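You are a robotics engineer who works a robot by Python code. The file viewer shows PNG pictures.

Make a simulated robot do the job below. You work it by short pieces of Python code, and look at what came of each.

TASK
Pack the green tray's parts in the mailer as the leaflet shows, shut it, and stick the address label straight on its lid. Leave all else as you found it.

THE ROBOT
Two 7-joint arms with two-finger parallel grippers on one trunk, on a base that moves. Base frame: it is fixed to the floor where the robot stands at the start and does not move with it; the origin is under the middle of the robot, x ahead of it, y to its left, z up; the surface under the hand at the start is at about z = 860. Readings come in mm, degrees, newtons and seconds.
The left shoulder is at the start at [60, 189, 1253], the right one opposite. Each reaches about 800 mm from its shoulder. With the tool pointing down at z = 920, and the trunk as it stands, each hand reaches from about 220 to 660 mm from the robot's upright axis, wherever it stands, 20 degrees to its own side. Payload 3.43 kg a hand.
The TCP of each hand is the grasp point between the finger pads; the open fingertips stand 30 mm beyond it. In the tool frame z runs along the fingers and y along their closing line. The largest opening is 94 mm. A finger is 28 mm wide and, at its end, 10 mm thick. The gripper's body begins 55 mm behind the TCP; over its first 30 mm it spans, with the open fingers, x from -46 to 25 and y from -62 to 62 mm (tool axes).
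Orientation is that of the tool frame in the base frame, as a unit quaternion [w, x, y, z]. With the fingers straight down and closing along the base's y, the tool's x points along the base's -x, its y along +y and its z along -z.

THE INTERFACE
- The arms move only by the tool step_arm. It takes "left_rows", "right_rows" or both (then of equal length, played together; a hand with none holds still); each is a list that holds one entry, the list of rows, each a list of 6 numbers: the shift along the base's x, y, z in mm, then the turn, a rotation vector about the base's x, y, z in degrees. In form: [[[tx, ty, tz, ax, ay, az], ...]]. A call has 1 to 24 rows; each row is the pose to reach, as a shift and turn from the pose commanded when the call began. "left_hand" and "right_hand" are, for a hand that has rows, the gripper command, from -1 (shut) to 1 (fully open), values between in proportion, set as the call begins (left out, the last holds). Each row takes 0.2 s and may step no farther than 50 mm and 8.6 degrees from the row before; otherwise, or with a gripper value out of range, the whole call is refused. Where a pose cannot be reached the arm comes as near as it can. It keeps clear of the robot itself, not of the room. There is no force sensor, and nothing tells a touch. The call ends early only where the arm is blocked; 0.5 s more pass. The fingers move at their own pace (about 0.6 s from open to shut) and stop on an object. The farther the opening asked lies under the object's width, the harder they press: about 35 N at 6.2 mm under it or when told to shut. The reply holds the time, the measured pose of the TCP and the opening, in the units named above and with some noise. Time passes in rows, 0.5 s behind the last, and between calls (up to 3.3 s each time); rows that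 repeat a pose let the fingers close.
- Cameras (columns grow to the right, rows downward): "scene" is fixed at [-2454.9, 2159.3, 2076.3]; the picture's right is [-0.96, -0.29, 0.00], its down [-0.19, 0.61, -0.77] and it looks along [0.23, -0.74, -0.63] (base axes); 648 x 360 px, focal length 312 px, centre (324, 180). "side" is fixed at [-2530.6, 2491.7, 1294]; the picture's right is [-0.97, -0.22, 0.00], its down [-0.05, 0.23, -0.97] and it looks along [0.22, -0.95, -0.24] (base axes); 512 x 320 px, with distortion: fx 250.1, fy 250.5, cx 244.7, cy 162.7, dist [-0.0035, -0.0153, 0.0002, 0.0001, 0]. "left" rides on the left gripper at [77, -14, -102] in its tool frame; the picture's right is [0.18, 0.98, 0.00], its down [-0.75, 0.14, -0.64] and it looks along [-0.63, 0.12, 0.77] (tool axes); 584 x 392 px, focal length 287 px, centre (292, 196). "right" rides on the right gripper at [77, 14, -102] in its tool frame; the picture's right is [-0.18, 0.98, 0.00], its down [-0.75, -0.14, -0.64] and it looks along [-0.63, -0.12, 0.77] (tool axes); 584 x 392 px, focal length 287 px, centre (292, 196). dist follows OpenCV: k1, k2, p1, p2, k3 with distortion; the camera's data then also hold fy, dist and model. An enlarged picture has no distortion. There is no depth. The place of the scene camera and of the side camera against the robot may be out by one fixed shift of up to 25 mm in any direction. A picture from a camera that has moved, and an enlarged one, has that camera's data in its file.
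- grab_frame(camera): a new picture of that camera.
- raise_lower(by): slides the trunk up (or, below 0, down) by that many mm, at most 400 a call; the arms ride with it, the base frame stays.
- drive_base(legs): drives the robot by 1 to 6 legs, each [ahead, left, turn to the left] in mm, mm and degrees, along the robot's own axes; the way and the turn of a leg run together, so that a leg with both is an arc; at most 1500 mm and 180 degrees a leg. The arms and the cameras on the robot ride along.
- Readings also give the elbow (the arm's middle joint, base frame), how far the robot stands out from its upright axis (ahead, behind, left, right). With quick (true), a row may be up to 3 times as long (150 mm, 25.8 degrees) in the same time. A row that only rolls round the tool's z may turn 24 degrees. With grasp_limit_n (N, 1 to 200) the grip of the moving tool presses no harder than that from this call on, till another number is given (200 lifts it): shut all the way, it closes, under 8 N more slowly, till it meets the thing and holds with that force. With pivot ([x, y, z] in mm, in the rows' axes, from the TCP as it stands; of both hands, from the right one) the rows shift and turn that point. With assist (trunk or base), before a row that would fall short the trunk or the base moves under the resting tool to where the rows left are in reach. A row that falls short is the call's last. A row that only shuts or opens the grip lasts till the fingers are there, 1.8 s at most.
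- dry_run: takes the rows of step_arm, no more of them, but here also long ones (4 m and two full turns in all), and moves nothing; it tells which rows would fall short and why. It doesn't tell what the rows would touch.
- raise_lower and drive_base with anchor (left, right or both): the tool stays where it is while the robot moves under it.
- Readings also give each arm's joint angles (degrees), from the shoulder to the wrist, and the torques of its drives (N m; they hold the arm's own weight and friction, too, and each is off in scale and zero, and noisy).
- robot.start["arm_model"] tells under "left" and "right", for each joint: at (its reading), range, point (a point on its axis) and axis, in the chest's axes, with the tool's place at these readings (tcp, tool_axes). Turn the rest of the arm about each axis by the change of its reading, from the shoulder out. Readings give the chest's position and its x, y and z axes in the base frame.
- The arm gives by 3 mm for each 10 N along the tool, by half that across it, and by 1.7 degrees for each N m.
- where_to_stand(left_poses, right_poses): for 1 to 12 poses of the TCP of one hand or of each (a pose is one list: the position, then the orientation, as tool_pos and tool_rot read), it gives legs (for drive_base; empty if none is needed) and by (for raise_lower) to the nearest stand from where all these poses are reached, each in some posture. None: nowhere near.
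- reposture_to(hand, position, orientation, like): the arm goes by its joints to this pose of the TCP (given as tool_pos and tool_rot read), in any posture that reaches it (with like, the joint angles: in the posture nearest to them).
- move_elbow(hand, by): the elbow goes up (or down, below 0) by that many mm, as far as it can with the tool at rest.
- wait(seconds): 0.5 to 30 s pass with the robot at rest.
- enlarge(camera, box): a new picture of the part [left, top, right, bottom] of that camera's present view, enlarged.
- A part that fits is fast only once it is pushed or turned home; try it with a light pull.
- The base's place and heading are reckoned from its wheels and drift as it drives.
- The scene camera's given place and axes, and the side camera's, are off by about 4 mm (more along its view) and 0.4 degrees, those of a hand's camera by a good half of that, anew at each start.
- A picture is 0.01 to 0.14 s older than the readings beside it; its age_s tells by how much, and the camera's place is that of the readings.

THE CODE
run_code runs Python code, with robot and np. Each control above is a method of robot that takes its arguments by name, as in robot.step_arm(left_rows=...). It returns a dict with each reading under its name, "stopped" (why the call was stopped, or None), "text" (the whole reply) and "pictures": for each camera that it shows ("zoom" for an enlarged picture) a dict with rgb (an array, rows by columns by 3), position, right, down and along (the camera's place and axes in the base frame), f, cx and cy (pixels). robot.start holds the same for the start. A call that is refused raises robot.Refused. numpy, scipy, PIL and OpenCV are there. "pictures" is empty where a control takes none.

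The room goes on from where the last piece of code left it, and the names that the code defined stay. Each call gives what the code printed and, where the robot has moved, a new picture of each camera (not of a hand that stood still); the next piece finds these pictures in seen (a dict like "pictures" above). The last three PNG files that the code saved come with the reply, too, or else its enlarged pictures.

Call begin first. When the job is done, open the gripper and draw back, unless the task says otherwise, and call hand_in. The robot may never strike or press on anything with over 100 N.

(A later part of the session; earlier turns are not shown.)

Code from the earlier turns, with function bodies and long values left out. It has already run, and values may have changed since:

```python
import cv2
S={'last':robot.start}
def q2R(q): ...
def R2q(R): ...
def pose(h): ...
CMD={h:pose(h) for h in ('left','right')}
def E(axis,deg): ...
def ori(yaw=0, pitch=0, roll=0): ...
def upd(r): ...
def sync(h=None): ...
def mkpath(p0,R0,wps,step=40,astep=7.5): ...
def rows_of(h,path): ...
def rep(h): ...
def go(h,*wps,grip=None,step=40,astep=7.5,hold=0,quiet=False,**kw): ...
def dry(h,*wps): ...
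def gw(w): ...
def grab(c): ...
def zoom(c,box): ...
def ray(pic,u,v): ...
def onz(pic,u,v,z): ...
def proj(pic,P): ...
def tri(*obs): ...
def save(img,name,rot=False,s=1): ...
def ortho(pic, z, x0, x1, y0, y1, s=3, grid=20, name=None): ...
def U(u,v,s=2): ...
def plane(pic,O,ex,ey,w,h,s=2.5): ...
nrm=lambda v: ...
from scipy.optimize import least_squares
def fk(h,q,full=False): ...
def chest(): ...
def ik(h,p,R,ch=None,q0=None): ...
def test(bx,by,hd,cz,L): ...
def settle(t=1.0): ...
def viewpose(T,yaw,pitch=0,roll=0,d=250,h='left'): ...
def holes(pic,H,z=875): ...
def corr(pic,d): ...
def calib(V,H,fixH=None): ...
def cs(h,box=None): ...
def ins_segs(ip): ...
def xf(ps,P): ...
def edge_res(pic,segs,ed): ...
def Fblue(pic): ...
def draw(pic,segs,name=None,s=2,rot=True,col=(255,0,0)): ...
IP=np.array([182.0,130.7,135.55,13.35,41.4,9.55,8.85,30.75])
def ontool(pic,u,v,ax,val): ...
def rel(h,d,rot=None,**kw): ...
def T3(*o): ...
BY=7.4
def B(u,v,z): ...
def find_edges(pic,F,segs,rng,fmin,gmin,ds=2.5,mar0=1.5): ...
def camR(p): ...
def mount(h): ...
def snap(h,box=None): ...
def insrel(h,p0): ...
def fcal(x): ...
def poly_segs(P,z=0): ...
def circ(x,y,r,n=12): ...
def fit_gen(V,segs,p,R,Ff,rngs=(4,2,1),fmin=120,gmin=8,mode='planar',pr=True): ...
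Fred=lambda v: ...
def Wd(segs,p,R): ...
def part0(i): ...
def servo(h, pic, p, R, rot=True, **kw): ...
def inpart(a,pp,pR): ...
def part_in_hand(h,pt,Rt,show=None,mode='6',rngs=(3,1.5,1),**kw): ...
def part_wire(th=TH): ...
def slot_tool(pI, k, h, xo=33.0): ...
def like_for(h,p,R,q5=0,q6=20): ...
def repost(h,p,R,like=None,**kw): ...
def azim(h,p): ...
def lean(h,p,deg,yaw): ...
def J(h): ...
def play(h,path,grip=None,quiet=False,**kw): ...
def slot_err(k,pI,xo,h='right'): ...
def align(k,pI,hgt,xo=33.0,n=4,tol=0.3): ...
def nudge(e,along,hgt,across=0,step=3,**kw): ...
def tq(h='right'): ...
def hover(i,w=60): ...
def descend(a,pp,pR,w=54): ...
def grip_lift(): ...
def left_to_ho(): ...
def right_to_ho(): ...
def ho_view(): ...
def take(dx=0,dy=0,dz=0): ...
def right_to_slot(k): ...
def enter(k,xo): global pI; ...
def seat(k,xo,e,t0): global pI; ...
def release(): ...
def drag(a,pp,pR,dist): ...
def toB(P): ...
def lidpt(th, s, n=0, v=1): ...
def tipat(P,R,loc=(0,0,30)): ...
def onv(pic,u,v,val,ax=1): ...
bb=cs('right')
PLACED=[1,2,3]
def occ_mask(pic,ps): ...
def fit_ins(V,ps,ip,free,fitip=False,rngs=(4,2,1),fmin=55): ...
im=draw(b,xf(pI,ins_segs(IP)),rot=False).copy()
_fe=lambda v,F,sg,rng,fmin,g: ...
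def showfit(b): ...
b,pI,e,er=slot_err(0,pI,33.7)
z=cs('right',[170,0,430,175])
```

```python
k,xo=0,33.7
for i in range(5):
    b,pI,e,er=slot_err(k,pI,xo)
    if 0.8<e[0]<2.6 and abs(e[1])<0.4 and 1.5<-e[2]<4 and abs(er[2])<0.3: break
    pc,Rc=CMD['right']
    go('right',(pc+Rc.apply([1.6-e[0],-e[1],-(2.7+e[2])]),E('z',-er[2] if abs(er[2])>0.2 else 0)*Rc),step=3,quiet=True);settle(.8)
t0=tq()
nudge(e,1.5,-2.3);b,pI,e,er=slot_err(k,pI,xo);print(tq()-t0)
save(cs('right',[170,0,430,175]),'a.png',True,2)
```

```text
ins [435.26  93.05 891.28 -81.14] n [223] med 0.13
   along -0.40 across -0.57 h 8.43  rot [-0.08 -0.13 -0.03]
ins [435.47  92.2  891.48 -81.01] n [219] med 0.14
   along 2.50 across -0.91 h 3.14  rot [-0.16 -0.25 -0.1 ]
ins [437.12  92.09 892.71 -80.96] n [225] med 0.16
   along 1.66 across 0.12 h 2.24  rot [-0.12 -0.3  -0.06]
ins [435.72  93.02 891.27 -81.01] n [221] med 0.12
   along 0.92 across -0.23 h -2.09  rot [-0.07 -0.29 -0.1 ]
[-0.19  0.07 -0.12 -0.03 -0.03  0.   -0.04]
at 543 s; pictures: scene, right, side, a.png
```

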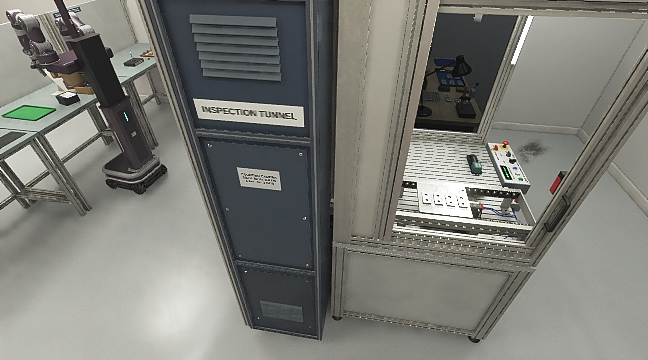

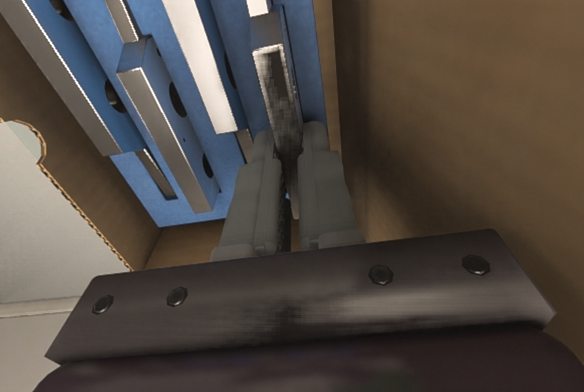

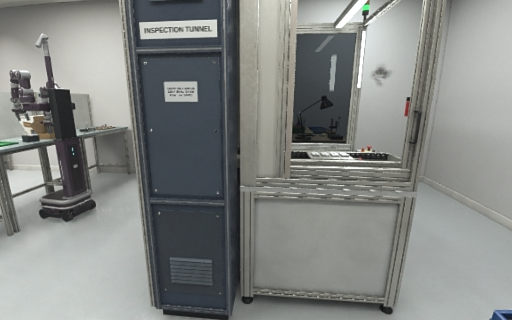

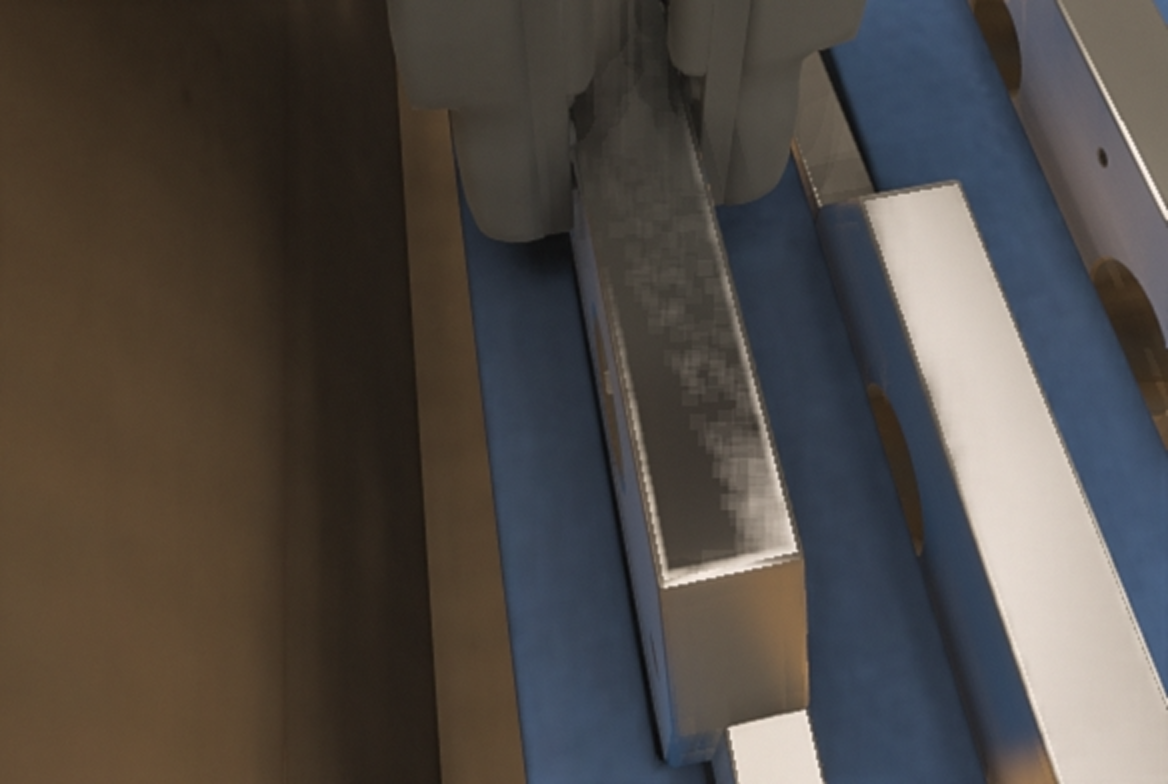

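```python
nudge(e,-0.2,-3,across=-0.9);b,pI,e,er=slot_err(k,pI,xo)
for hg in (-8,-14,-19,-20.8):
    nudge(e,e[0]*0.5-0.15,hg,across=e[1]*0.6-0.3);b,pI,e,er=slot_err(k,pI,xo);dt=tq()-t0;print(dt)
    if -e[2]-hg>1.8 or abs(dt[1:4]).max()>1.5: break
save(cs('right',[170,0,430,175]),'a.png',True,2);save(cs('left',[150,60,420,242]),'b.png',True,2)
```

```text
ins [436.11  92.94 892.04 -81.06] n [221] med 0.13
   along 0.39 across -0.52 h -2.35  rot [-0.   -0.35 -0.1 ]
ins [435.79  93.5  892.15 -81.  ] n [223] med 0.11
   along -0.33 across -0.75 h -8.45  rot [-0.08 -0.28 -0.15]
[-0.14  0.24  0.44  0.35 -0.05  0.12 -0.05]
ins [435.81  92.38 892.17 -81.05] n [214] med 0.14
   along 0.17 across -0.38 h -13.76  rot [-0.08 -0.23 -0.11]
[-0.13 -0.5  -0.09  0.08  0.01 -0.12 -0.03]
ins [436.79  92.98 891.53 -81.07] n [195] med 0.16
   along -0.15 across -0.90 h -18.69  rot [-0.03 -0.46 -0.03]
[-0.1  -0.49  0.03  0.21 -0.01 -0.06 -0.03]
ins [436.19  93.12 891.78 -80.92] n [191] med 0.19
   along -0.67 across -0.35 h -20.17  rot [-0.01 -0.38 -0.14]
[-0.42  0.56  0.04 -0.01 -0.1  -0.31  0.  ]
at 550 s; pictures: scene, right, side, a.png, b.png
```

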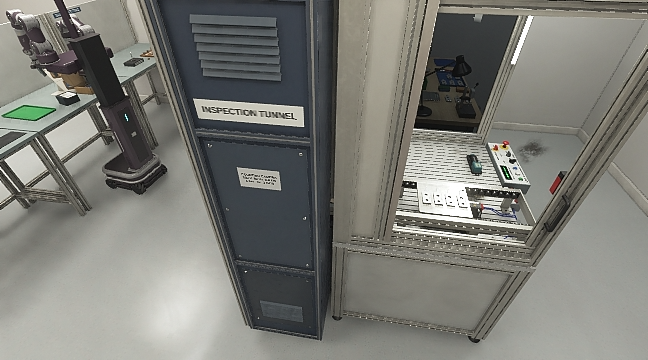

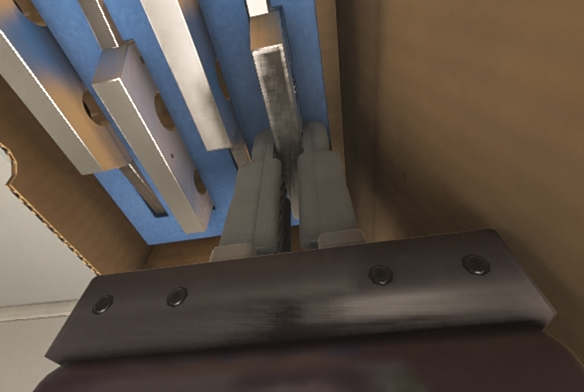

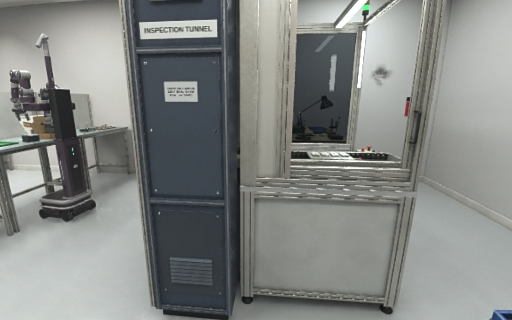

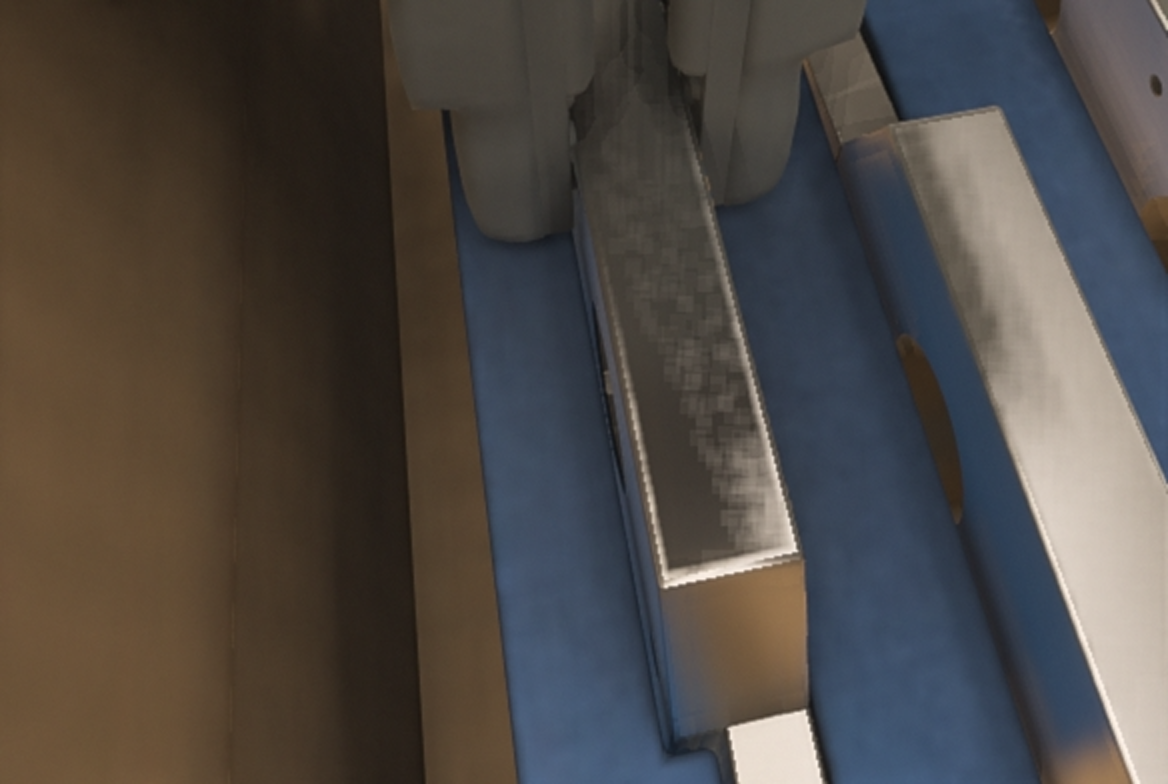

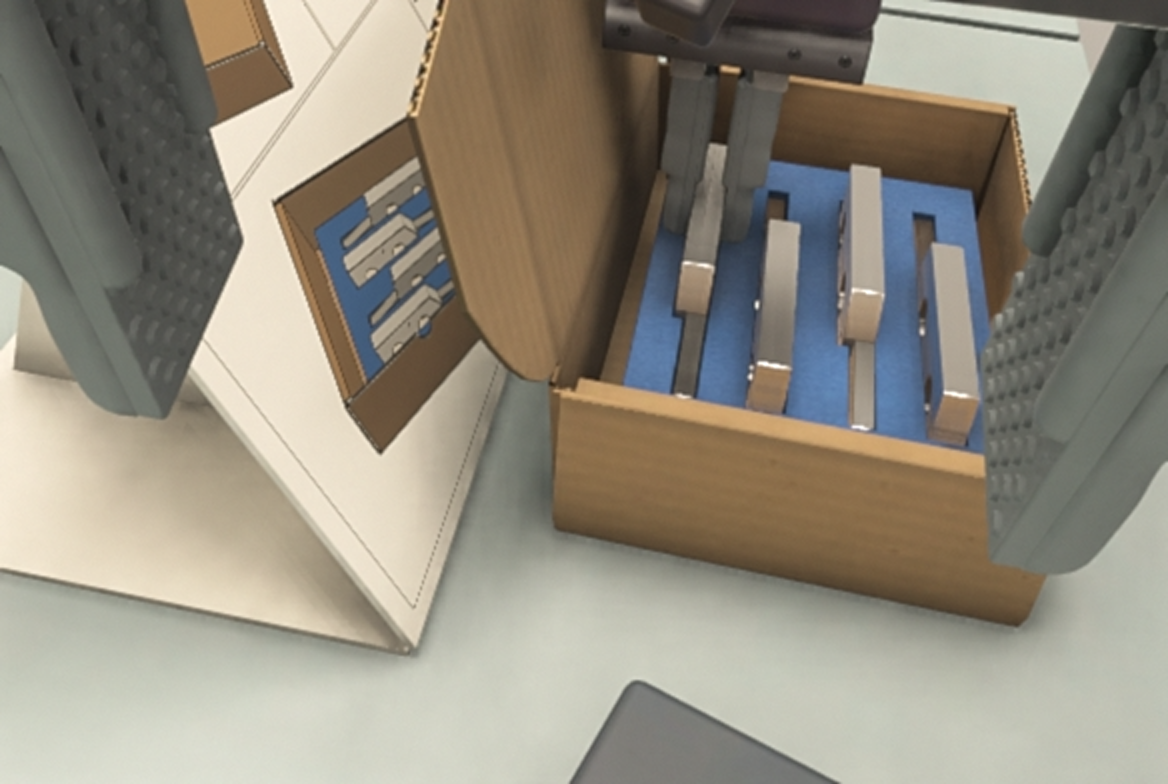

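```python
release();PLACED=[0,1,2,3]
go('right',(B(10,0,1000),CMD['right'][1]),(B(-50,15,1030),ori(BY-90,0)),step=20,quiet=True);rel('right',[0,0,0],grip=1,hold=2,quiet=True);settle(1)
g1=cs('right');pI,_=fit_ins([g1],pI,IP,[0,1,2,3]);print(toB(pI[:3]))
def orthoB(pic,z,u0=-100,u1=100,v0=-130,v1=130,s=4,name=None,grid=10):
    ex=E('z',BY).apply([0,-1,0]);ey=E('z',BY).apply([-1,0,0])
    im=plane(pic,B(u1,v1,z),ex,ey,v1-v0,u1-u0,s).copy();ov=im.copy()
    if grid:
        for v in range(int(np.ceil(v0/grid))*grid,v1+1,grid):
            c=int((v1-v)*s);cv2.line(ov,(c,0),(c,im.shape[0]),(255,0,0),1)
            if v%(2*grid)==0: [cv2.putText(x,str(v),(c+2,12),0,.4,(255,255,0),1) for x in(im,ov)]
        for u in range(int(np.ceil(u0/grid))*grid,u1+1,grid):
            r=int((u1-u)*s);cv2.line(ov,(0,r),(im.shape[1],r),(255,0,0),1)
            if u%(2*grid)==0: [cv2.putText(x,str(u),(2,r-2),0,.4,(255,255,0),1) for x in(im,ov)]
    im=cv2.addWeighted(im,.7,ov,.3,0)
    if name: save(im,name)
    return im
orthoB(g1,926,name='a.png')
go('right',(B(-30,0,1060),ori(BY-45,0)),(B(-15,0,1090),ori(BY+10,-12)),quiet=True);settle(1);J('right')
g2=cs('right');orthoB(g2,926,name='b.png');p2,_=fit_ins([g2],pI,IP,[0,1,2,3]);print(toB(p2[:3]));save(cs('right',[130,0,450,230]),'c.png',True,2)
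```

```text
ins [434.9   93.12 891.2  -80.95] n [436] med 0.17
[  0.13   1.81 891.2 ]
right [5.4, 27.7, 37.0, 110.0, -15.6, 17.0, -7.0]
ins [434.48  93.6  892.75 -81.06] n [565] med 0.23
[ -0.22   2.35 892.75]
at 561 s; pictures: scene, right, side, a.png, b.png, c.png
```

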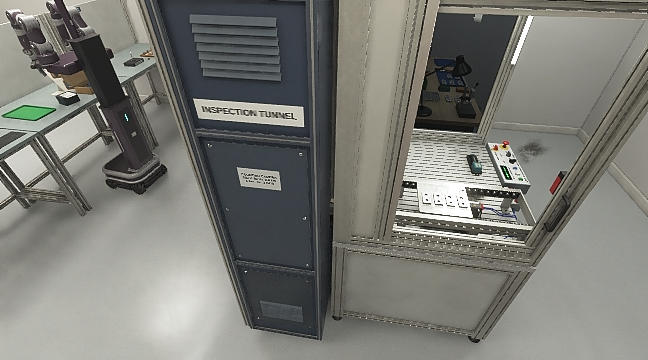

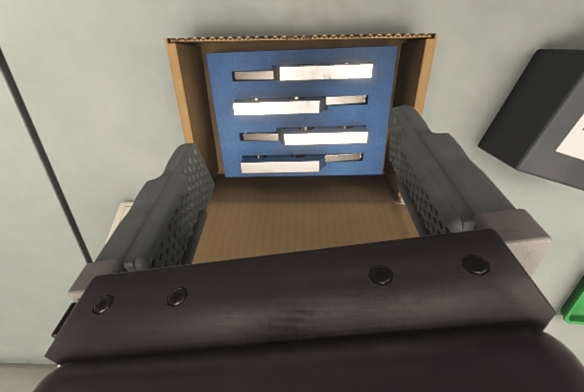

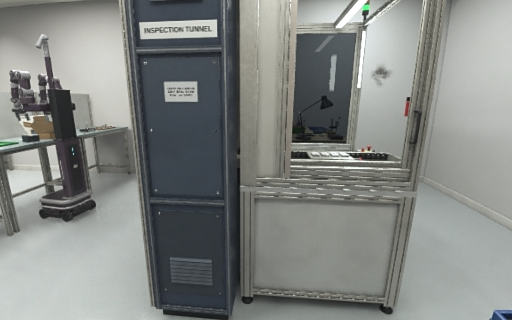

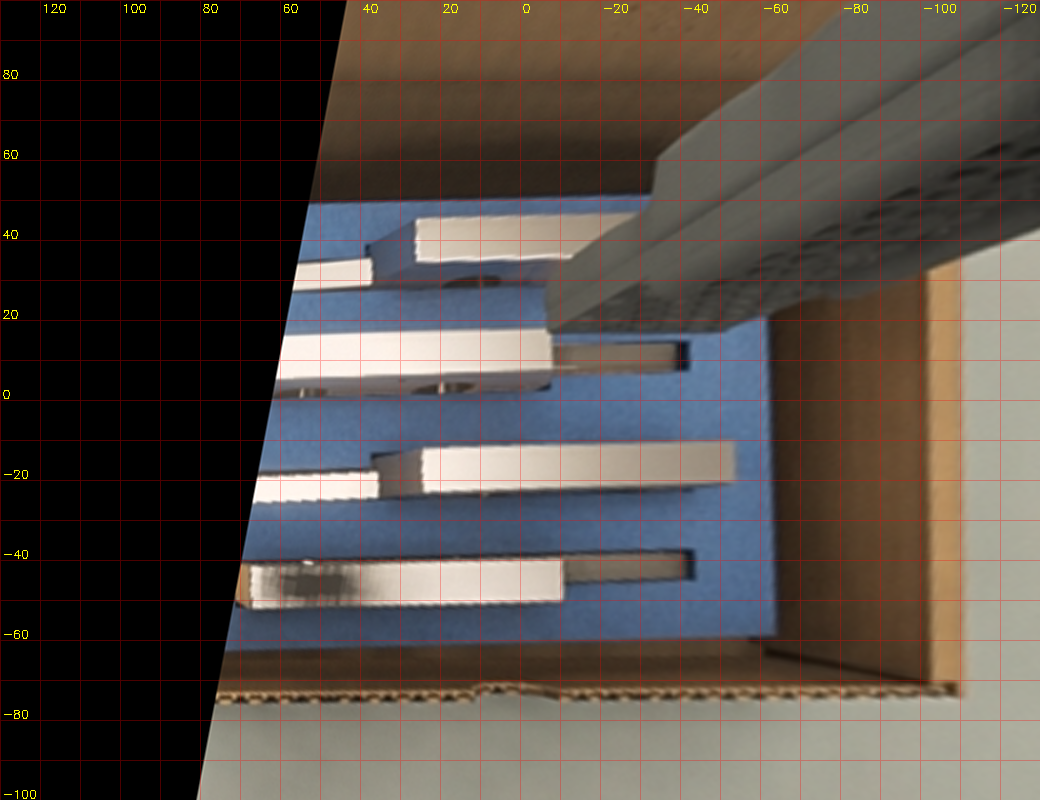

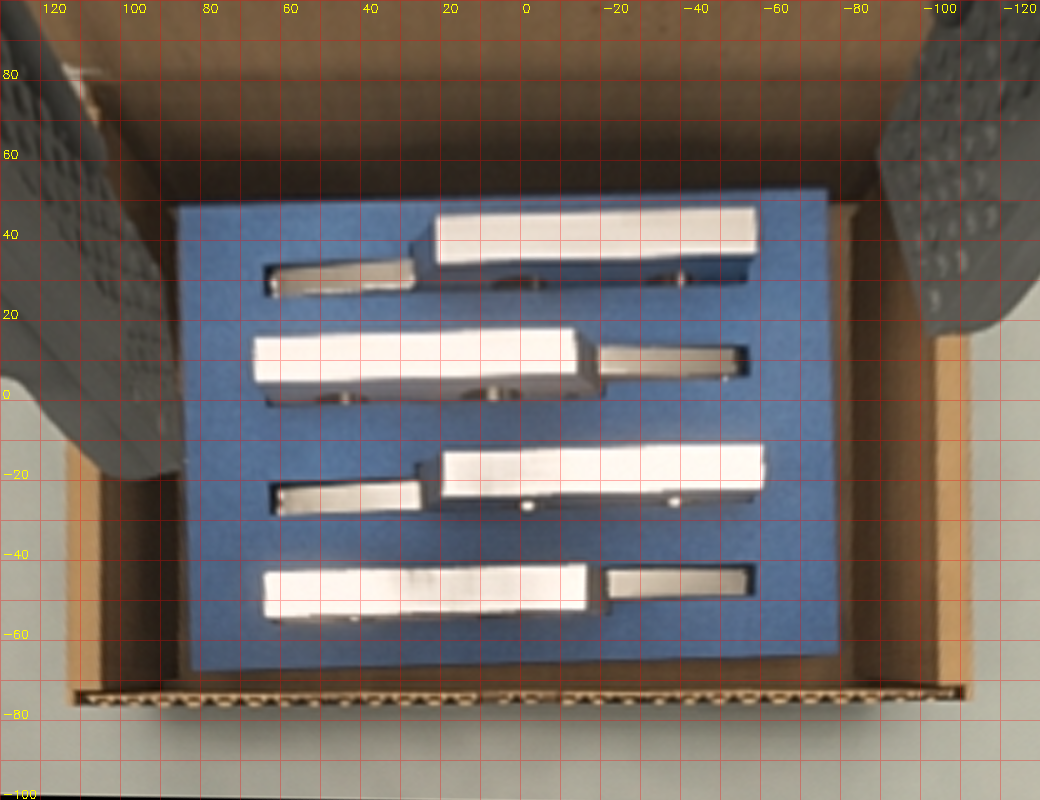

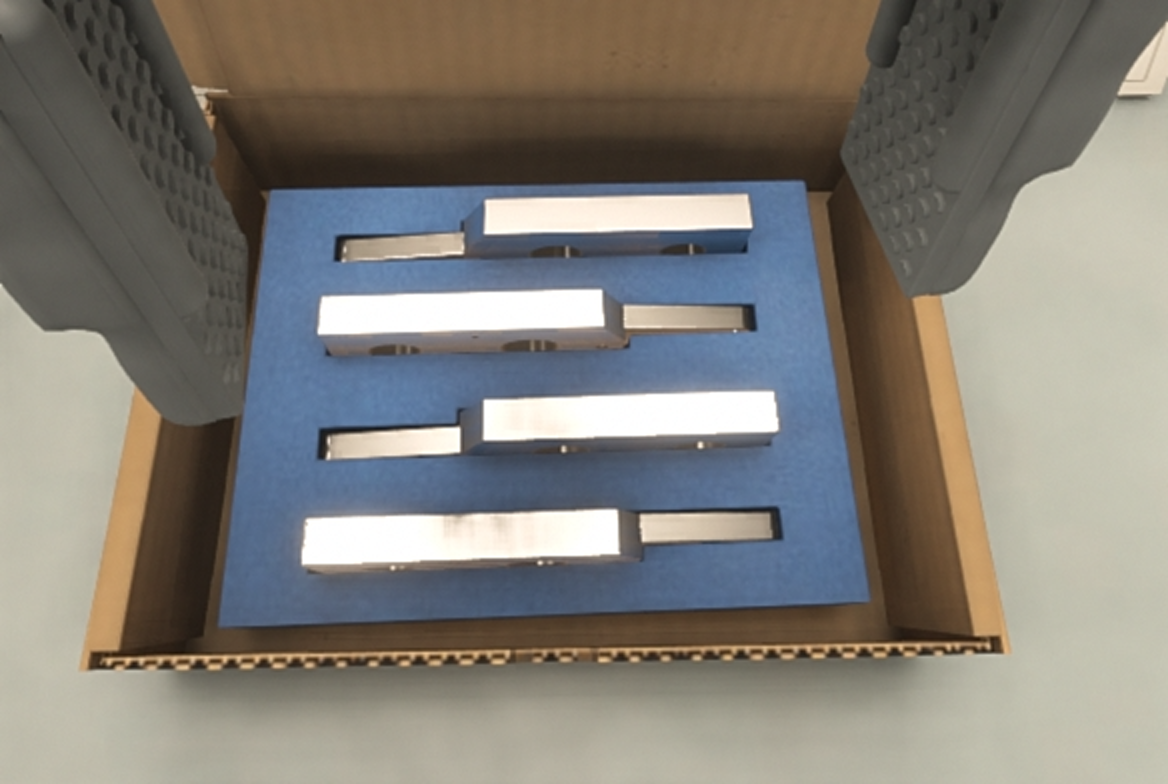

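```python
pI=p2
p,R=slot_tool(pI,2,15,xo=8)
go('right',(B(-20,0,1040),ori(BY-45,0)),(p+[0,0,30],R),(p,R),grip=gw(21),step=20,quiet=True);settle(1)
b,pI,e,er=slot_err(2,pI,8)
nudge(e,0,-16,step=6);b,pI,e,er=slot_err(2,pI,8)
save(cs('right',[170,0,430,175]),'a.png',True,2)
```

```text
ins [435.67  92.17 892.03 -80.94] n [273] med 0.12
   along 1.43 across -1.84 h 15.02  rot [-0.25 -0.16 -0.2 ]
ins [435.72  93.47 890.84 -80.95] n [237] med 0.12
   along -0.77 across 0.16 h -15.60  rot [-0.17 -0.14 -0.19]
at 568 s; pictures: scene, right, side, a.png
```

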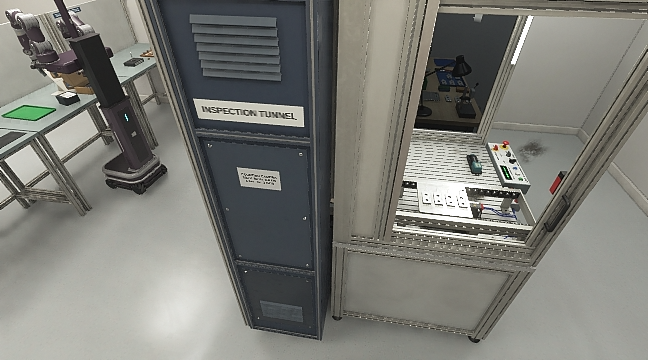

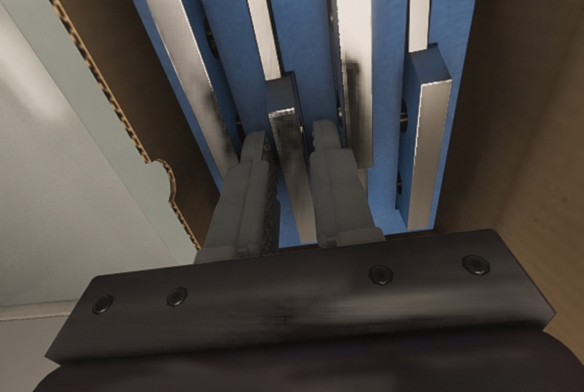

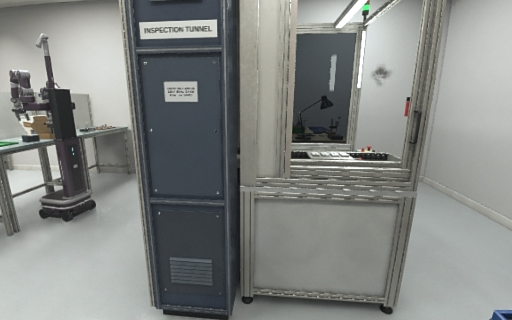

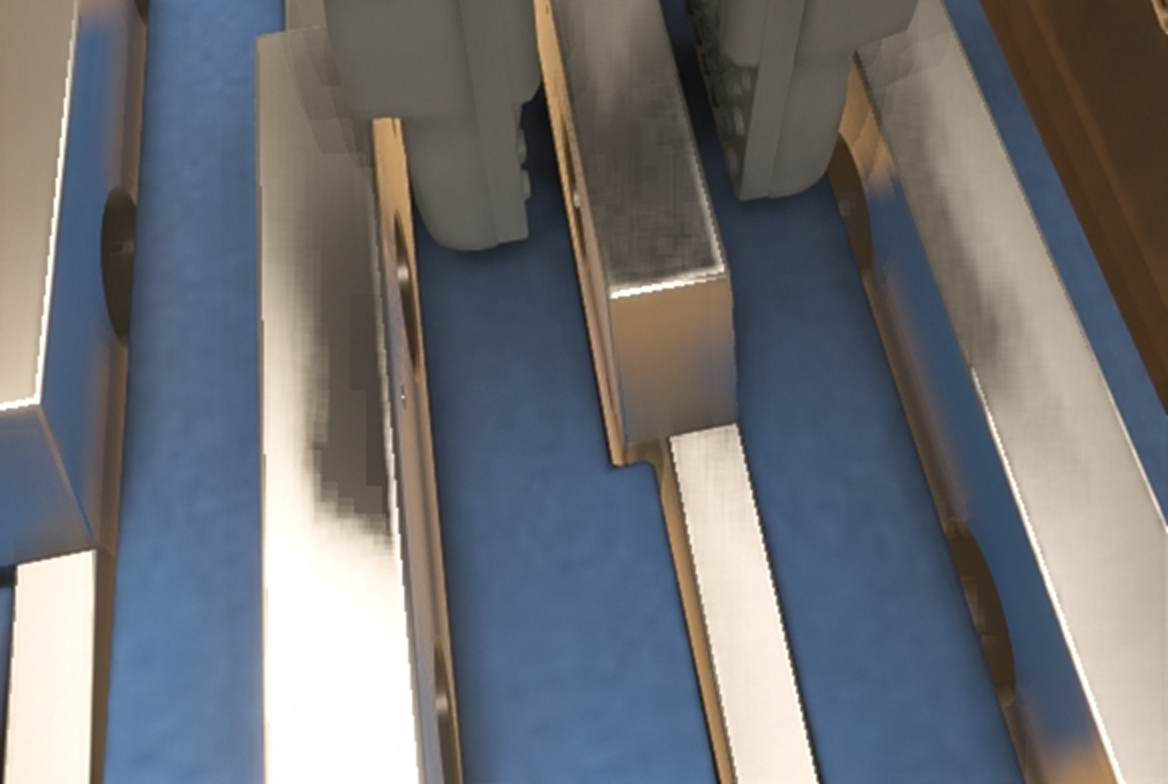

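```python
l1=cs('left',[150,60,420,242])
rel('right',[0,0,0],grip=-1,hold=4)
rel('right',E('z',BY).apply([5,-1,0]),rot=[0,0,-1.8],step=1.5,astep=0.5);settle(.5)
b,pI,e,er=slot_err(2,pI,8);print(toB(pI[:3]))
l2=cs('left',[150,60,420,242]);save(np.hstack([l2['rgb'],l1['rgb']]),'a.png',True)
```

```text
right pos [422.8  83.2 930.3] err [ 0.23  1.02 -0.44] rot err [-0.07 -0.09 -0.02] w 11.6 t 569.6
right pos [428.   82.9 930.3] err [ 0.35  1.07 -0.44] rot err [0.16 0.01 0.24] w 11.6 t 570.8
ins [438.33  92.59 891.4  -82.51] n [253] med 0.13
   along -1.56 across 0.90 h -15.17  rot [ 0.12 -0.08 -0.19]
[  3.47   0.85 891.4 ]
at 571 s; pictures: scene, right, side, a.png
```

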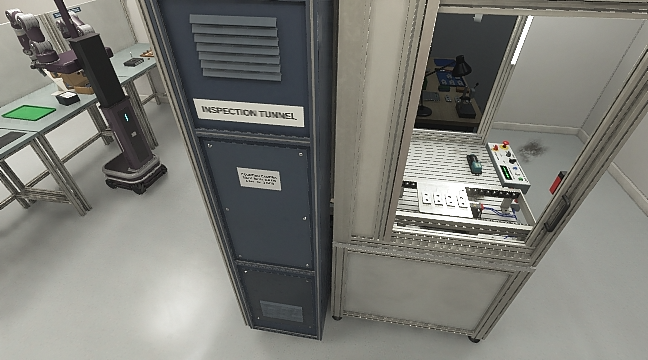

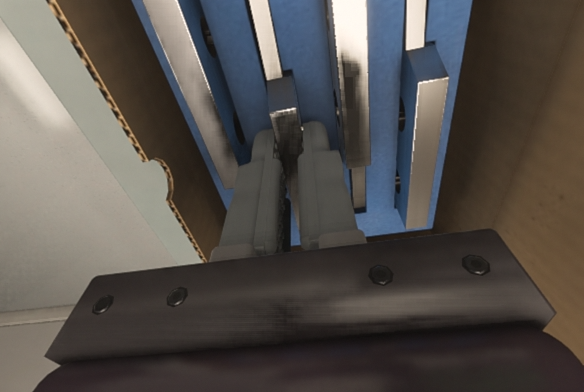

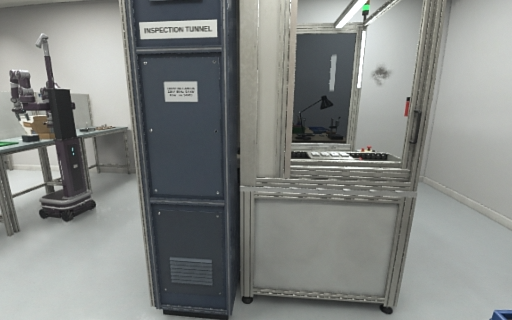

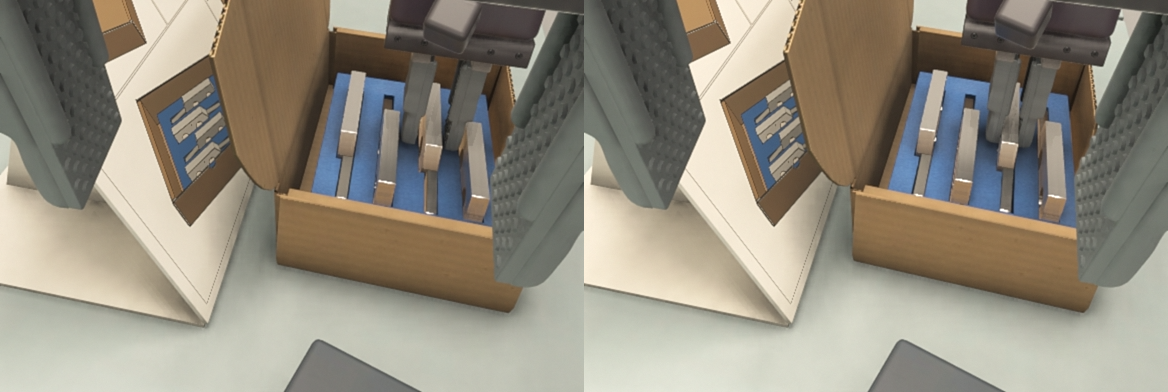

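```python
rel('right',[0,0,0],grip=gw(20),hold=3,quiet=True);rel('right',[0,0,30],step=6,quiet=True)
go('right',(B(-20,0,1040),CMD['right'][1]),(B(-20,-10,1060),ori(BY+10,0)),(B(-15,-40,1060),ori(BY+90,0)),quiet=True);J('right')
go('left',(B(-10,230,1080),ori(-30,0)),(B(-25,125,1020),ori(BY,0)),grip=gw(24));J('left');settle(1)
g1=cs('left');g2=cs('right')
pI,_=fit_ins([g2],pI,IP,[0,1,2,3]);print(toB(pI[:3]))
orthoB(g1,926,name='a.png');orthoB(g2,926,name='b.png');
```

```text
right [17.5, 26.4, 50.0, 103.8, -50.2, -0.2, -64.7]
STOP None | time: 582.7
left_tool_pos: [395.2, 276.6, 1052.5]
left_tool_rot: [-0.001, 0.127, 0.992, 0.001]
left_gripper_width: 23.6
left_joint angles: [-45.9, 58.4, -1.1, 122.6, 76.5, 0.1, -45.2]
left_joint torques: [0.44, -16.45, -4.79, -0.79, -0.04, 0.17, -0.08]
left_elbow: [370.1, 303.4, 1531.7]
left hand out of reach, approached as far as the arm can: row 10 (row 10: the arm can't take that pose from this posture; short by 23.0 mm and 7.0 degrees)
right_tool_pos: [424.7, 49.8, 1060.7]
right_tool_rot: [-0.001, 0.751, -0.66, -0.002]
right_gripper_width: 19.6
right_joint angles: [17.4, 26.2, 50.3, 103.6,
left pos [ 395.2  276.6 1052.5] err [ 1.09 64.56 32.5 ] rot err [  0.11   0.12 -21.99] w 23.6 t 582.7
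left [-45.9, 58.4, -1.1, 122.6, 76.5, 0.1, -45.2]
Traceback (most recent call last):
  File "code98", line 4, in <module>
    go('left',(B(-10,230,1080),ori(-30,0)),(B(-25,125,1020),ori(BY,0)),grip=gw(24));J('left');settle(1)
    ~~^^^^^^^^^^^^^^^^^^^^^^^^^^^^^^^^^^^^^^^^^^^^^^^^^^^^^^^^^^^^^^^^^^^^^^^^^^^^^
  File "code3", line 59, in go
    return play(h,path,grip,quiet,**kw)
  File "code59", line 5, in play
    if not S['ok']: J(h); raise RuntimeError('move stopped')
                          ^^^^^^^^^^^^^^^^^^^^^^^^^^^^^^^^^^
RuntimeError: move stopped
at 583 s; pictures: scene, right, left, side
```

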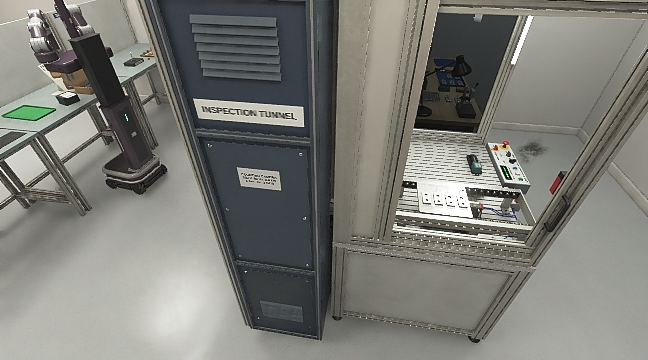

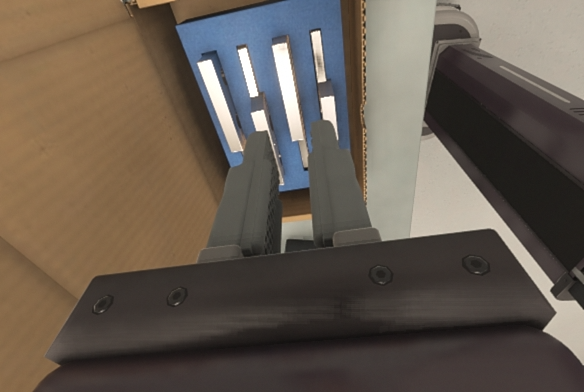

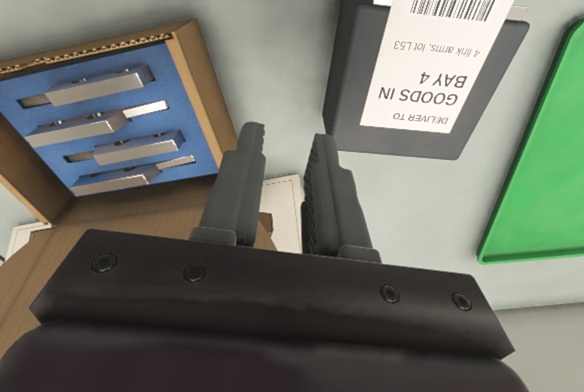

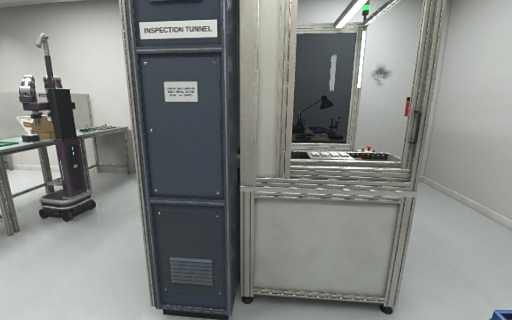

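```python
print(S['last']['robot x, y, heading'],S['last']['chest position'])
r=upd(robot.drive_base(legs=[[-125,0,0],[0,-286,0],[0,0,7.4]]));sync();print(r['text'])
```

```text
[107.7, 320.0, -0.0] [110.0, 316.8, 1389.9]
time: 586.3
left_tool_pos: [275.1, 25.1, 1054.8]
left_tool_rot: [0.0, 0.062, 0.998, 0.0]
left_gripper_width: 23.6
left_joint angles: [-45.9, 59.1, -2.6, 123.3, 76.4, 0.1, -45.2]
left_joint torques: [0.74, -15.56, -4.84, -0.71, -0.08, 0.12, -0.08]
left_elbow: [247.7, 48.5, 1530.4]
right_tool_pos: [335.0, -193.9, 1059.0]
right_tool_rot: [0.001, 0.793, -0.609, -0.003]
right_gripper_width: 19.6
right_joint angles: [17.2, 26.7, 49.8, 103.7, -50.0, 0.2, -64.4]
right_joint torques: [-0.48, -10.34, -6.86, -1.26, 0.12, 0.13, 0.04]
right_elbow: [302.9, -190.0, 1536.0]
trunk travel left (down, up): [-963.0, 27.0]
robot x, y, heading: [-13.0, 28.2, 8.0]
stands out: [377.0, 252.0, 280.0, 375.0]
chest position: [-12.3, 28.4, 1390.0]
chest axes: [[0.9908, 0.1351, -0.0008], [-0.1351, 0.9908, 0.0015], [0.001, -0.0013, 1.0]]
at 586 s; pictures: scene, right, left, side
```

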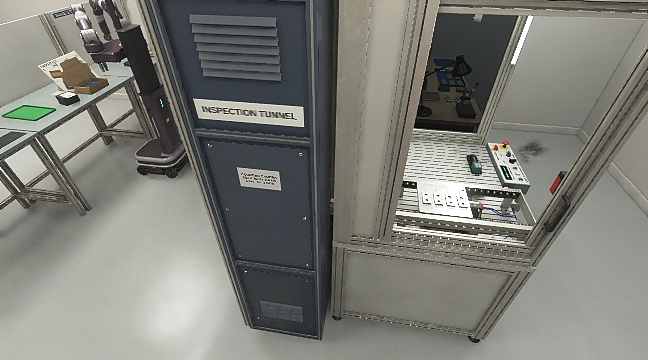

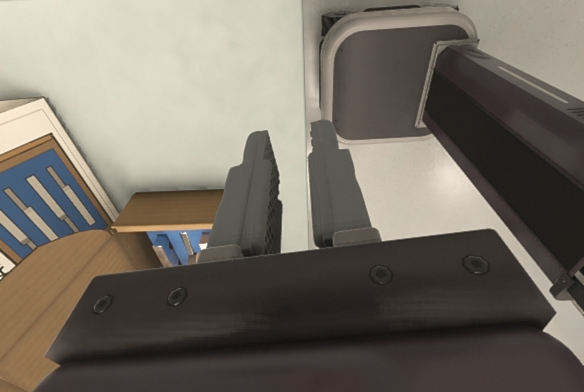

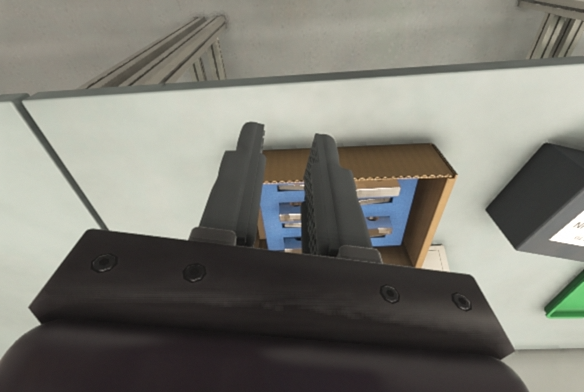

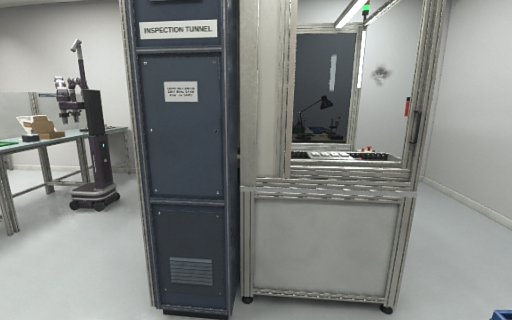

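```python
for h,p,R in[('left',[340,260,1150],ori(8,0)),('right',[390,-150,1150],ori(70,0))]:
    try: repost(h,p,R)
    except robot.Refused as ex: print(h,ex)
```

```text
like [ -1.  21.  33. 108.   1.  17.   1.] 0.0
left pos [ 340.3  260.5 1150.4] err [0.3 0.5 0.4] rot err [ 0.09  0.35 -0.09] w 23.6 t 588.8
None [-1.7, 38.3, -7.1, 132.4, -0.2, 16.4, 2.2]
like [  8.  17.  30. 111.  -0.  21. -70.] 0.0
right pos [ 389.8 -150.2 1151. ] err [-0.2 -0.2  1. ] rot err [0.19 0.13 0.05] w 19.6 t 590.5
None [8.2, 19.3, 25.7, 114.3, 0.2, 20.6, -70.7]
at 590 s; pictures: scene, right, left, side
```

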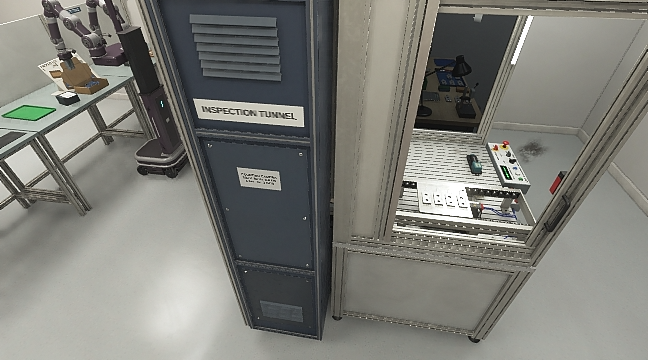

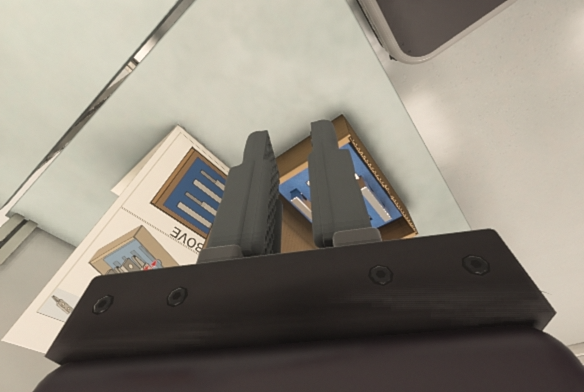

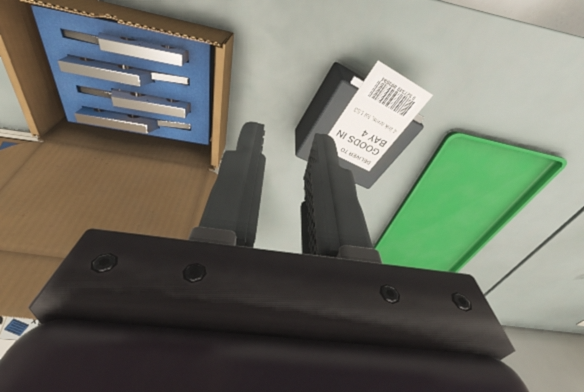

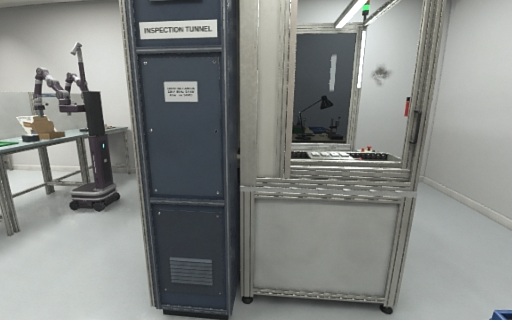

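```python
r=upd(robot.raise_lower(by=-90));sync();print(r['chest position'])
go('right',(B(-15,-45,1060),ori(BY+90,0)),grip=1);J('right')
go('left',(B(-30,135,1060),ori(BY,0)),grip=1);J('left');settle(1)
g1=cs('left');g2=cs('right')
pI,_=fit_ins([g2],pI,IP,[0,1,2,3],rngs=(10,7,4,2,1));print(toB(pI[:3]));showfit(g2)
orthoB(g1,926,name='a.png');orthoB(g2,926,name='c.png');
```

```text
[-12.8, 31.6, 1271.4]
right pos [ 426.    43.8 1060.5] err [ 0.08 -0.94  0.5 ] rot err [-0.07 -0.25 -0.18] w 94.0 t 593.7
right [-20.9, 31.6, 20.1, 96.4, -0.3, 31.6, -68.3]
left pos [ 388.5  221.8 1059.9] err [ 0.64  0.49 -0.1 ] rot err [ 0.01 -0.23  0.05] w 93.5 t 595.4
left [-8.6, 42.8, -9.2, 122.7, 0.2, 23.4, 8.3]
ins [440.18  90.18 893.48 -82.29] n [597] med 0.17
[  4.99  -1.78 893.48]
at 596 s; pictures: scene, right, left, side, b.png, a.png, c.png
```

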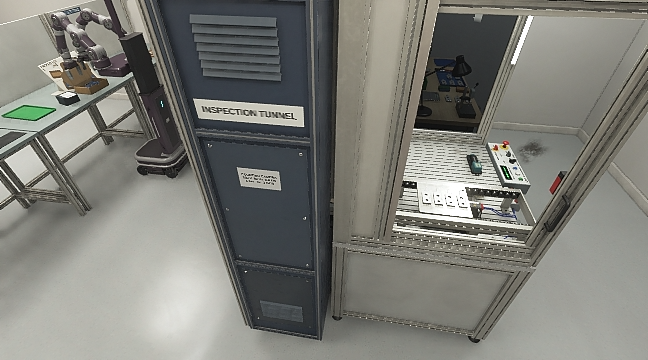

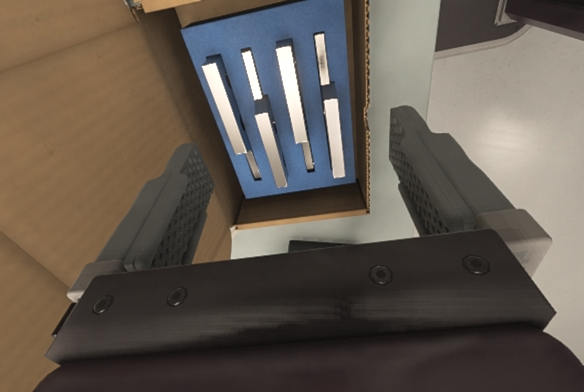

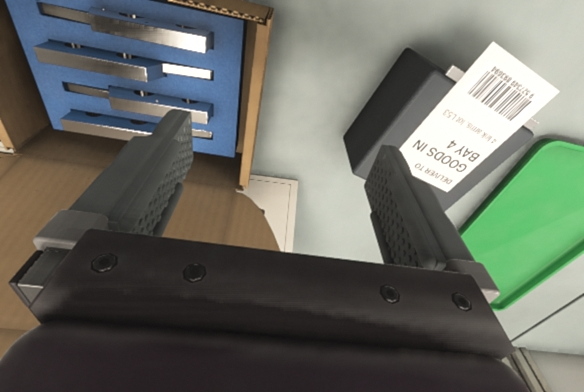

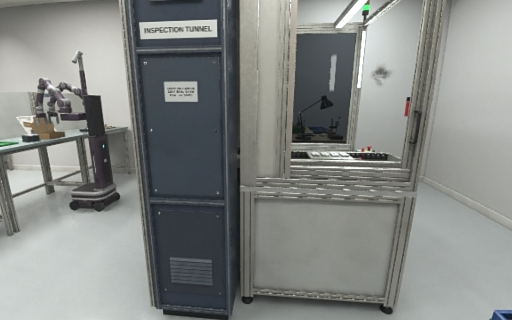

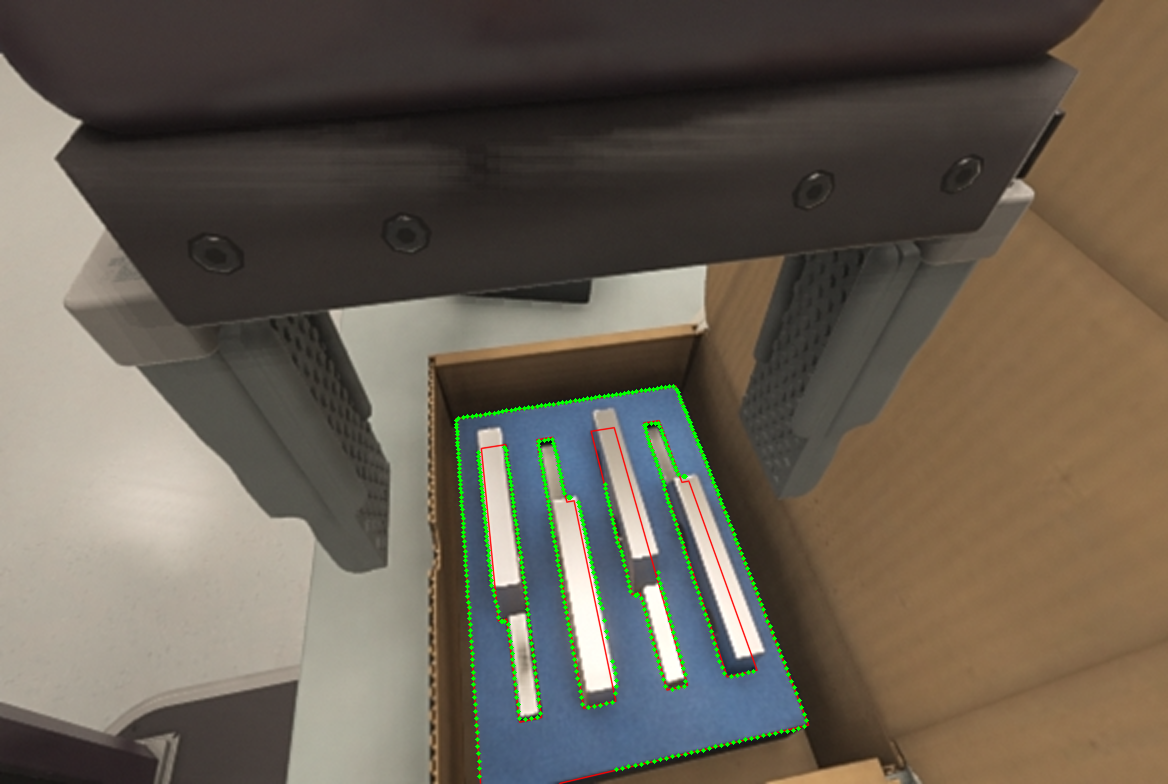

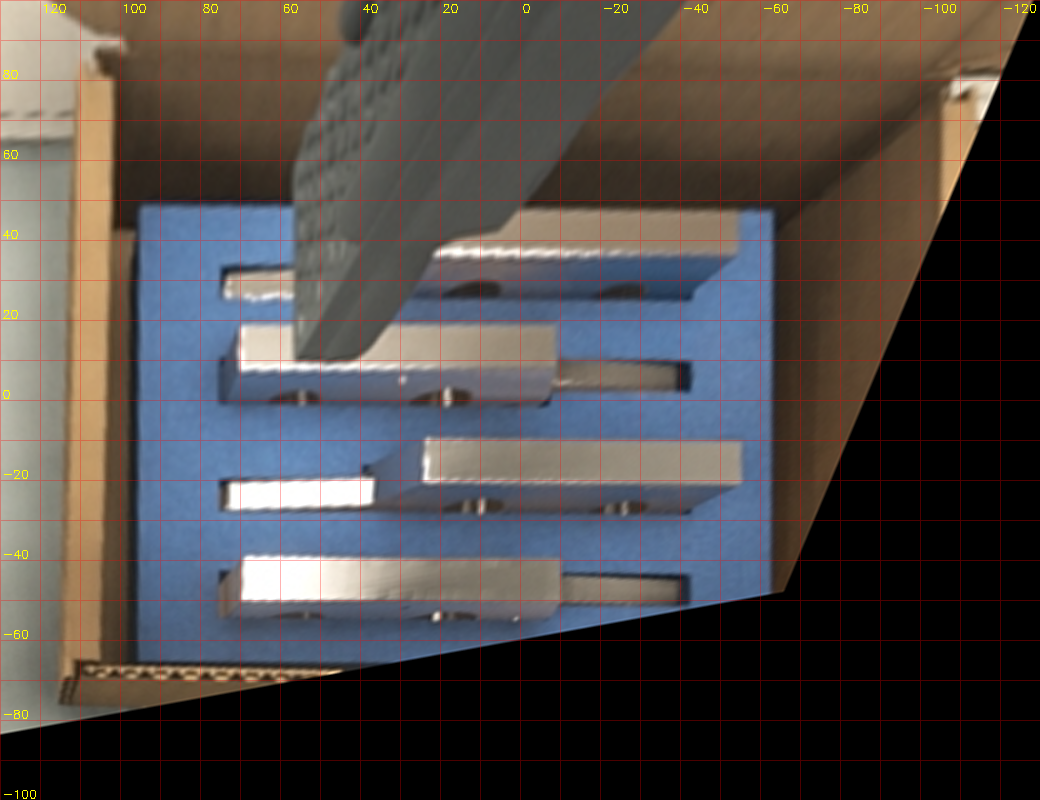

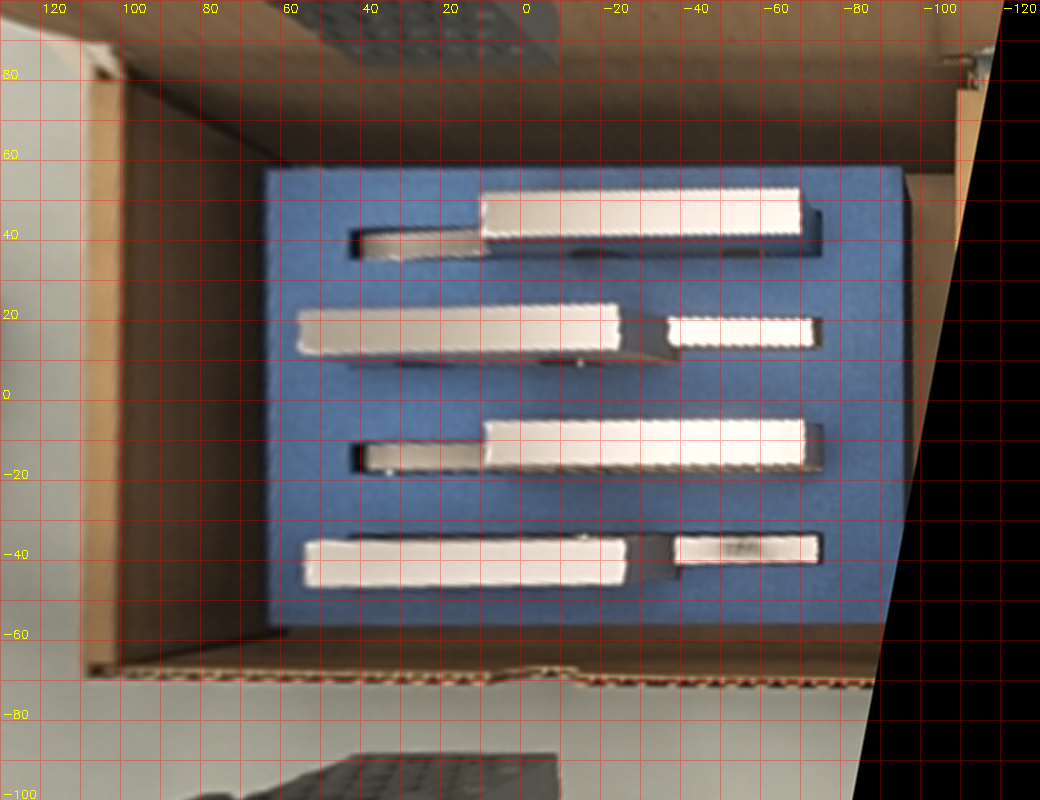

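```python
Rl=ori(BY-0.75,0)
go('left',(B(-30,107.3,975),Rl),grip=gw(24),step=25);settle(.7)
g1=cs('left');orthoB(g1,924,-90,90,40,160,s=4,name='a.png');print(toB(g1['tp']))
RI=E('z',pI[3]);pg=pI[:3]+RI.apply([42,-15.4,54+25]);Rg=ori(pI[3]+180,0)
dry('right',(pg,Rg),(pg-[0,0,41],Rg))
```

```text
left pos [391.5 193.1 975. ] err [ 0.07 -0.74  0.  ] rot err [ 0.03 -0.46  0.46] w 23.9 t 597.8
[-29.78 105.66 975.7 ]
every row is in reach
at 598 s; pictures: scene, left, side, a.png
```

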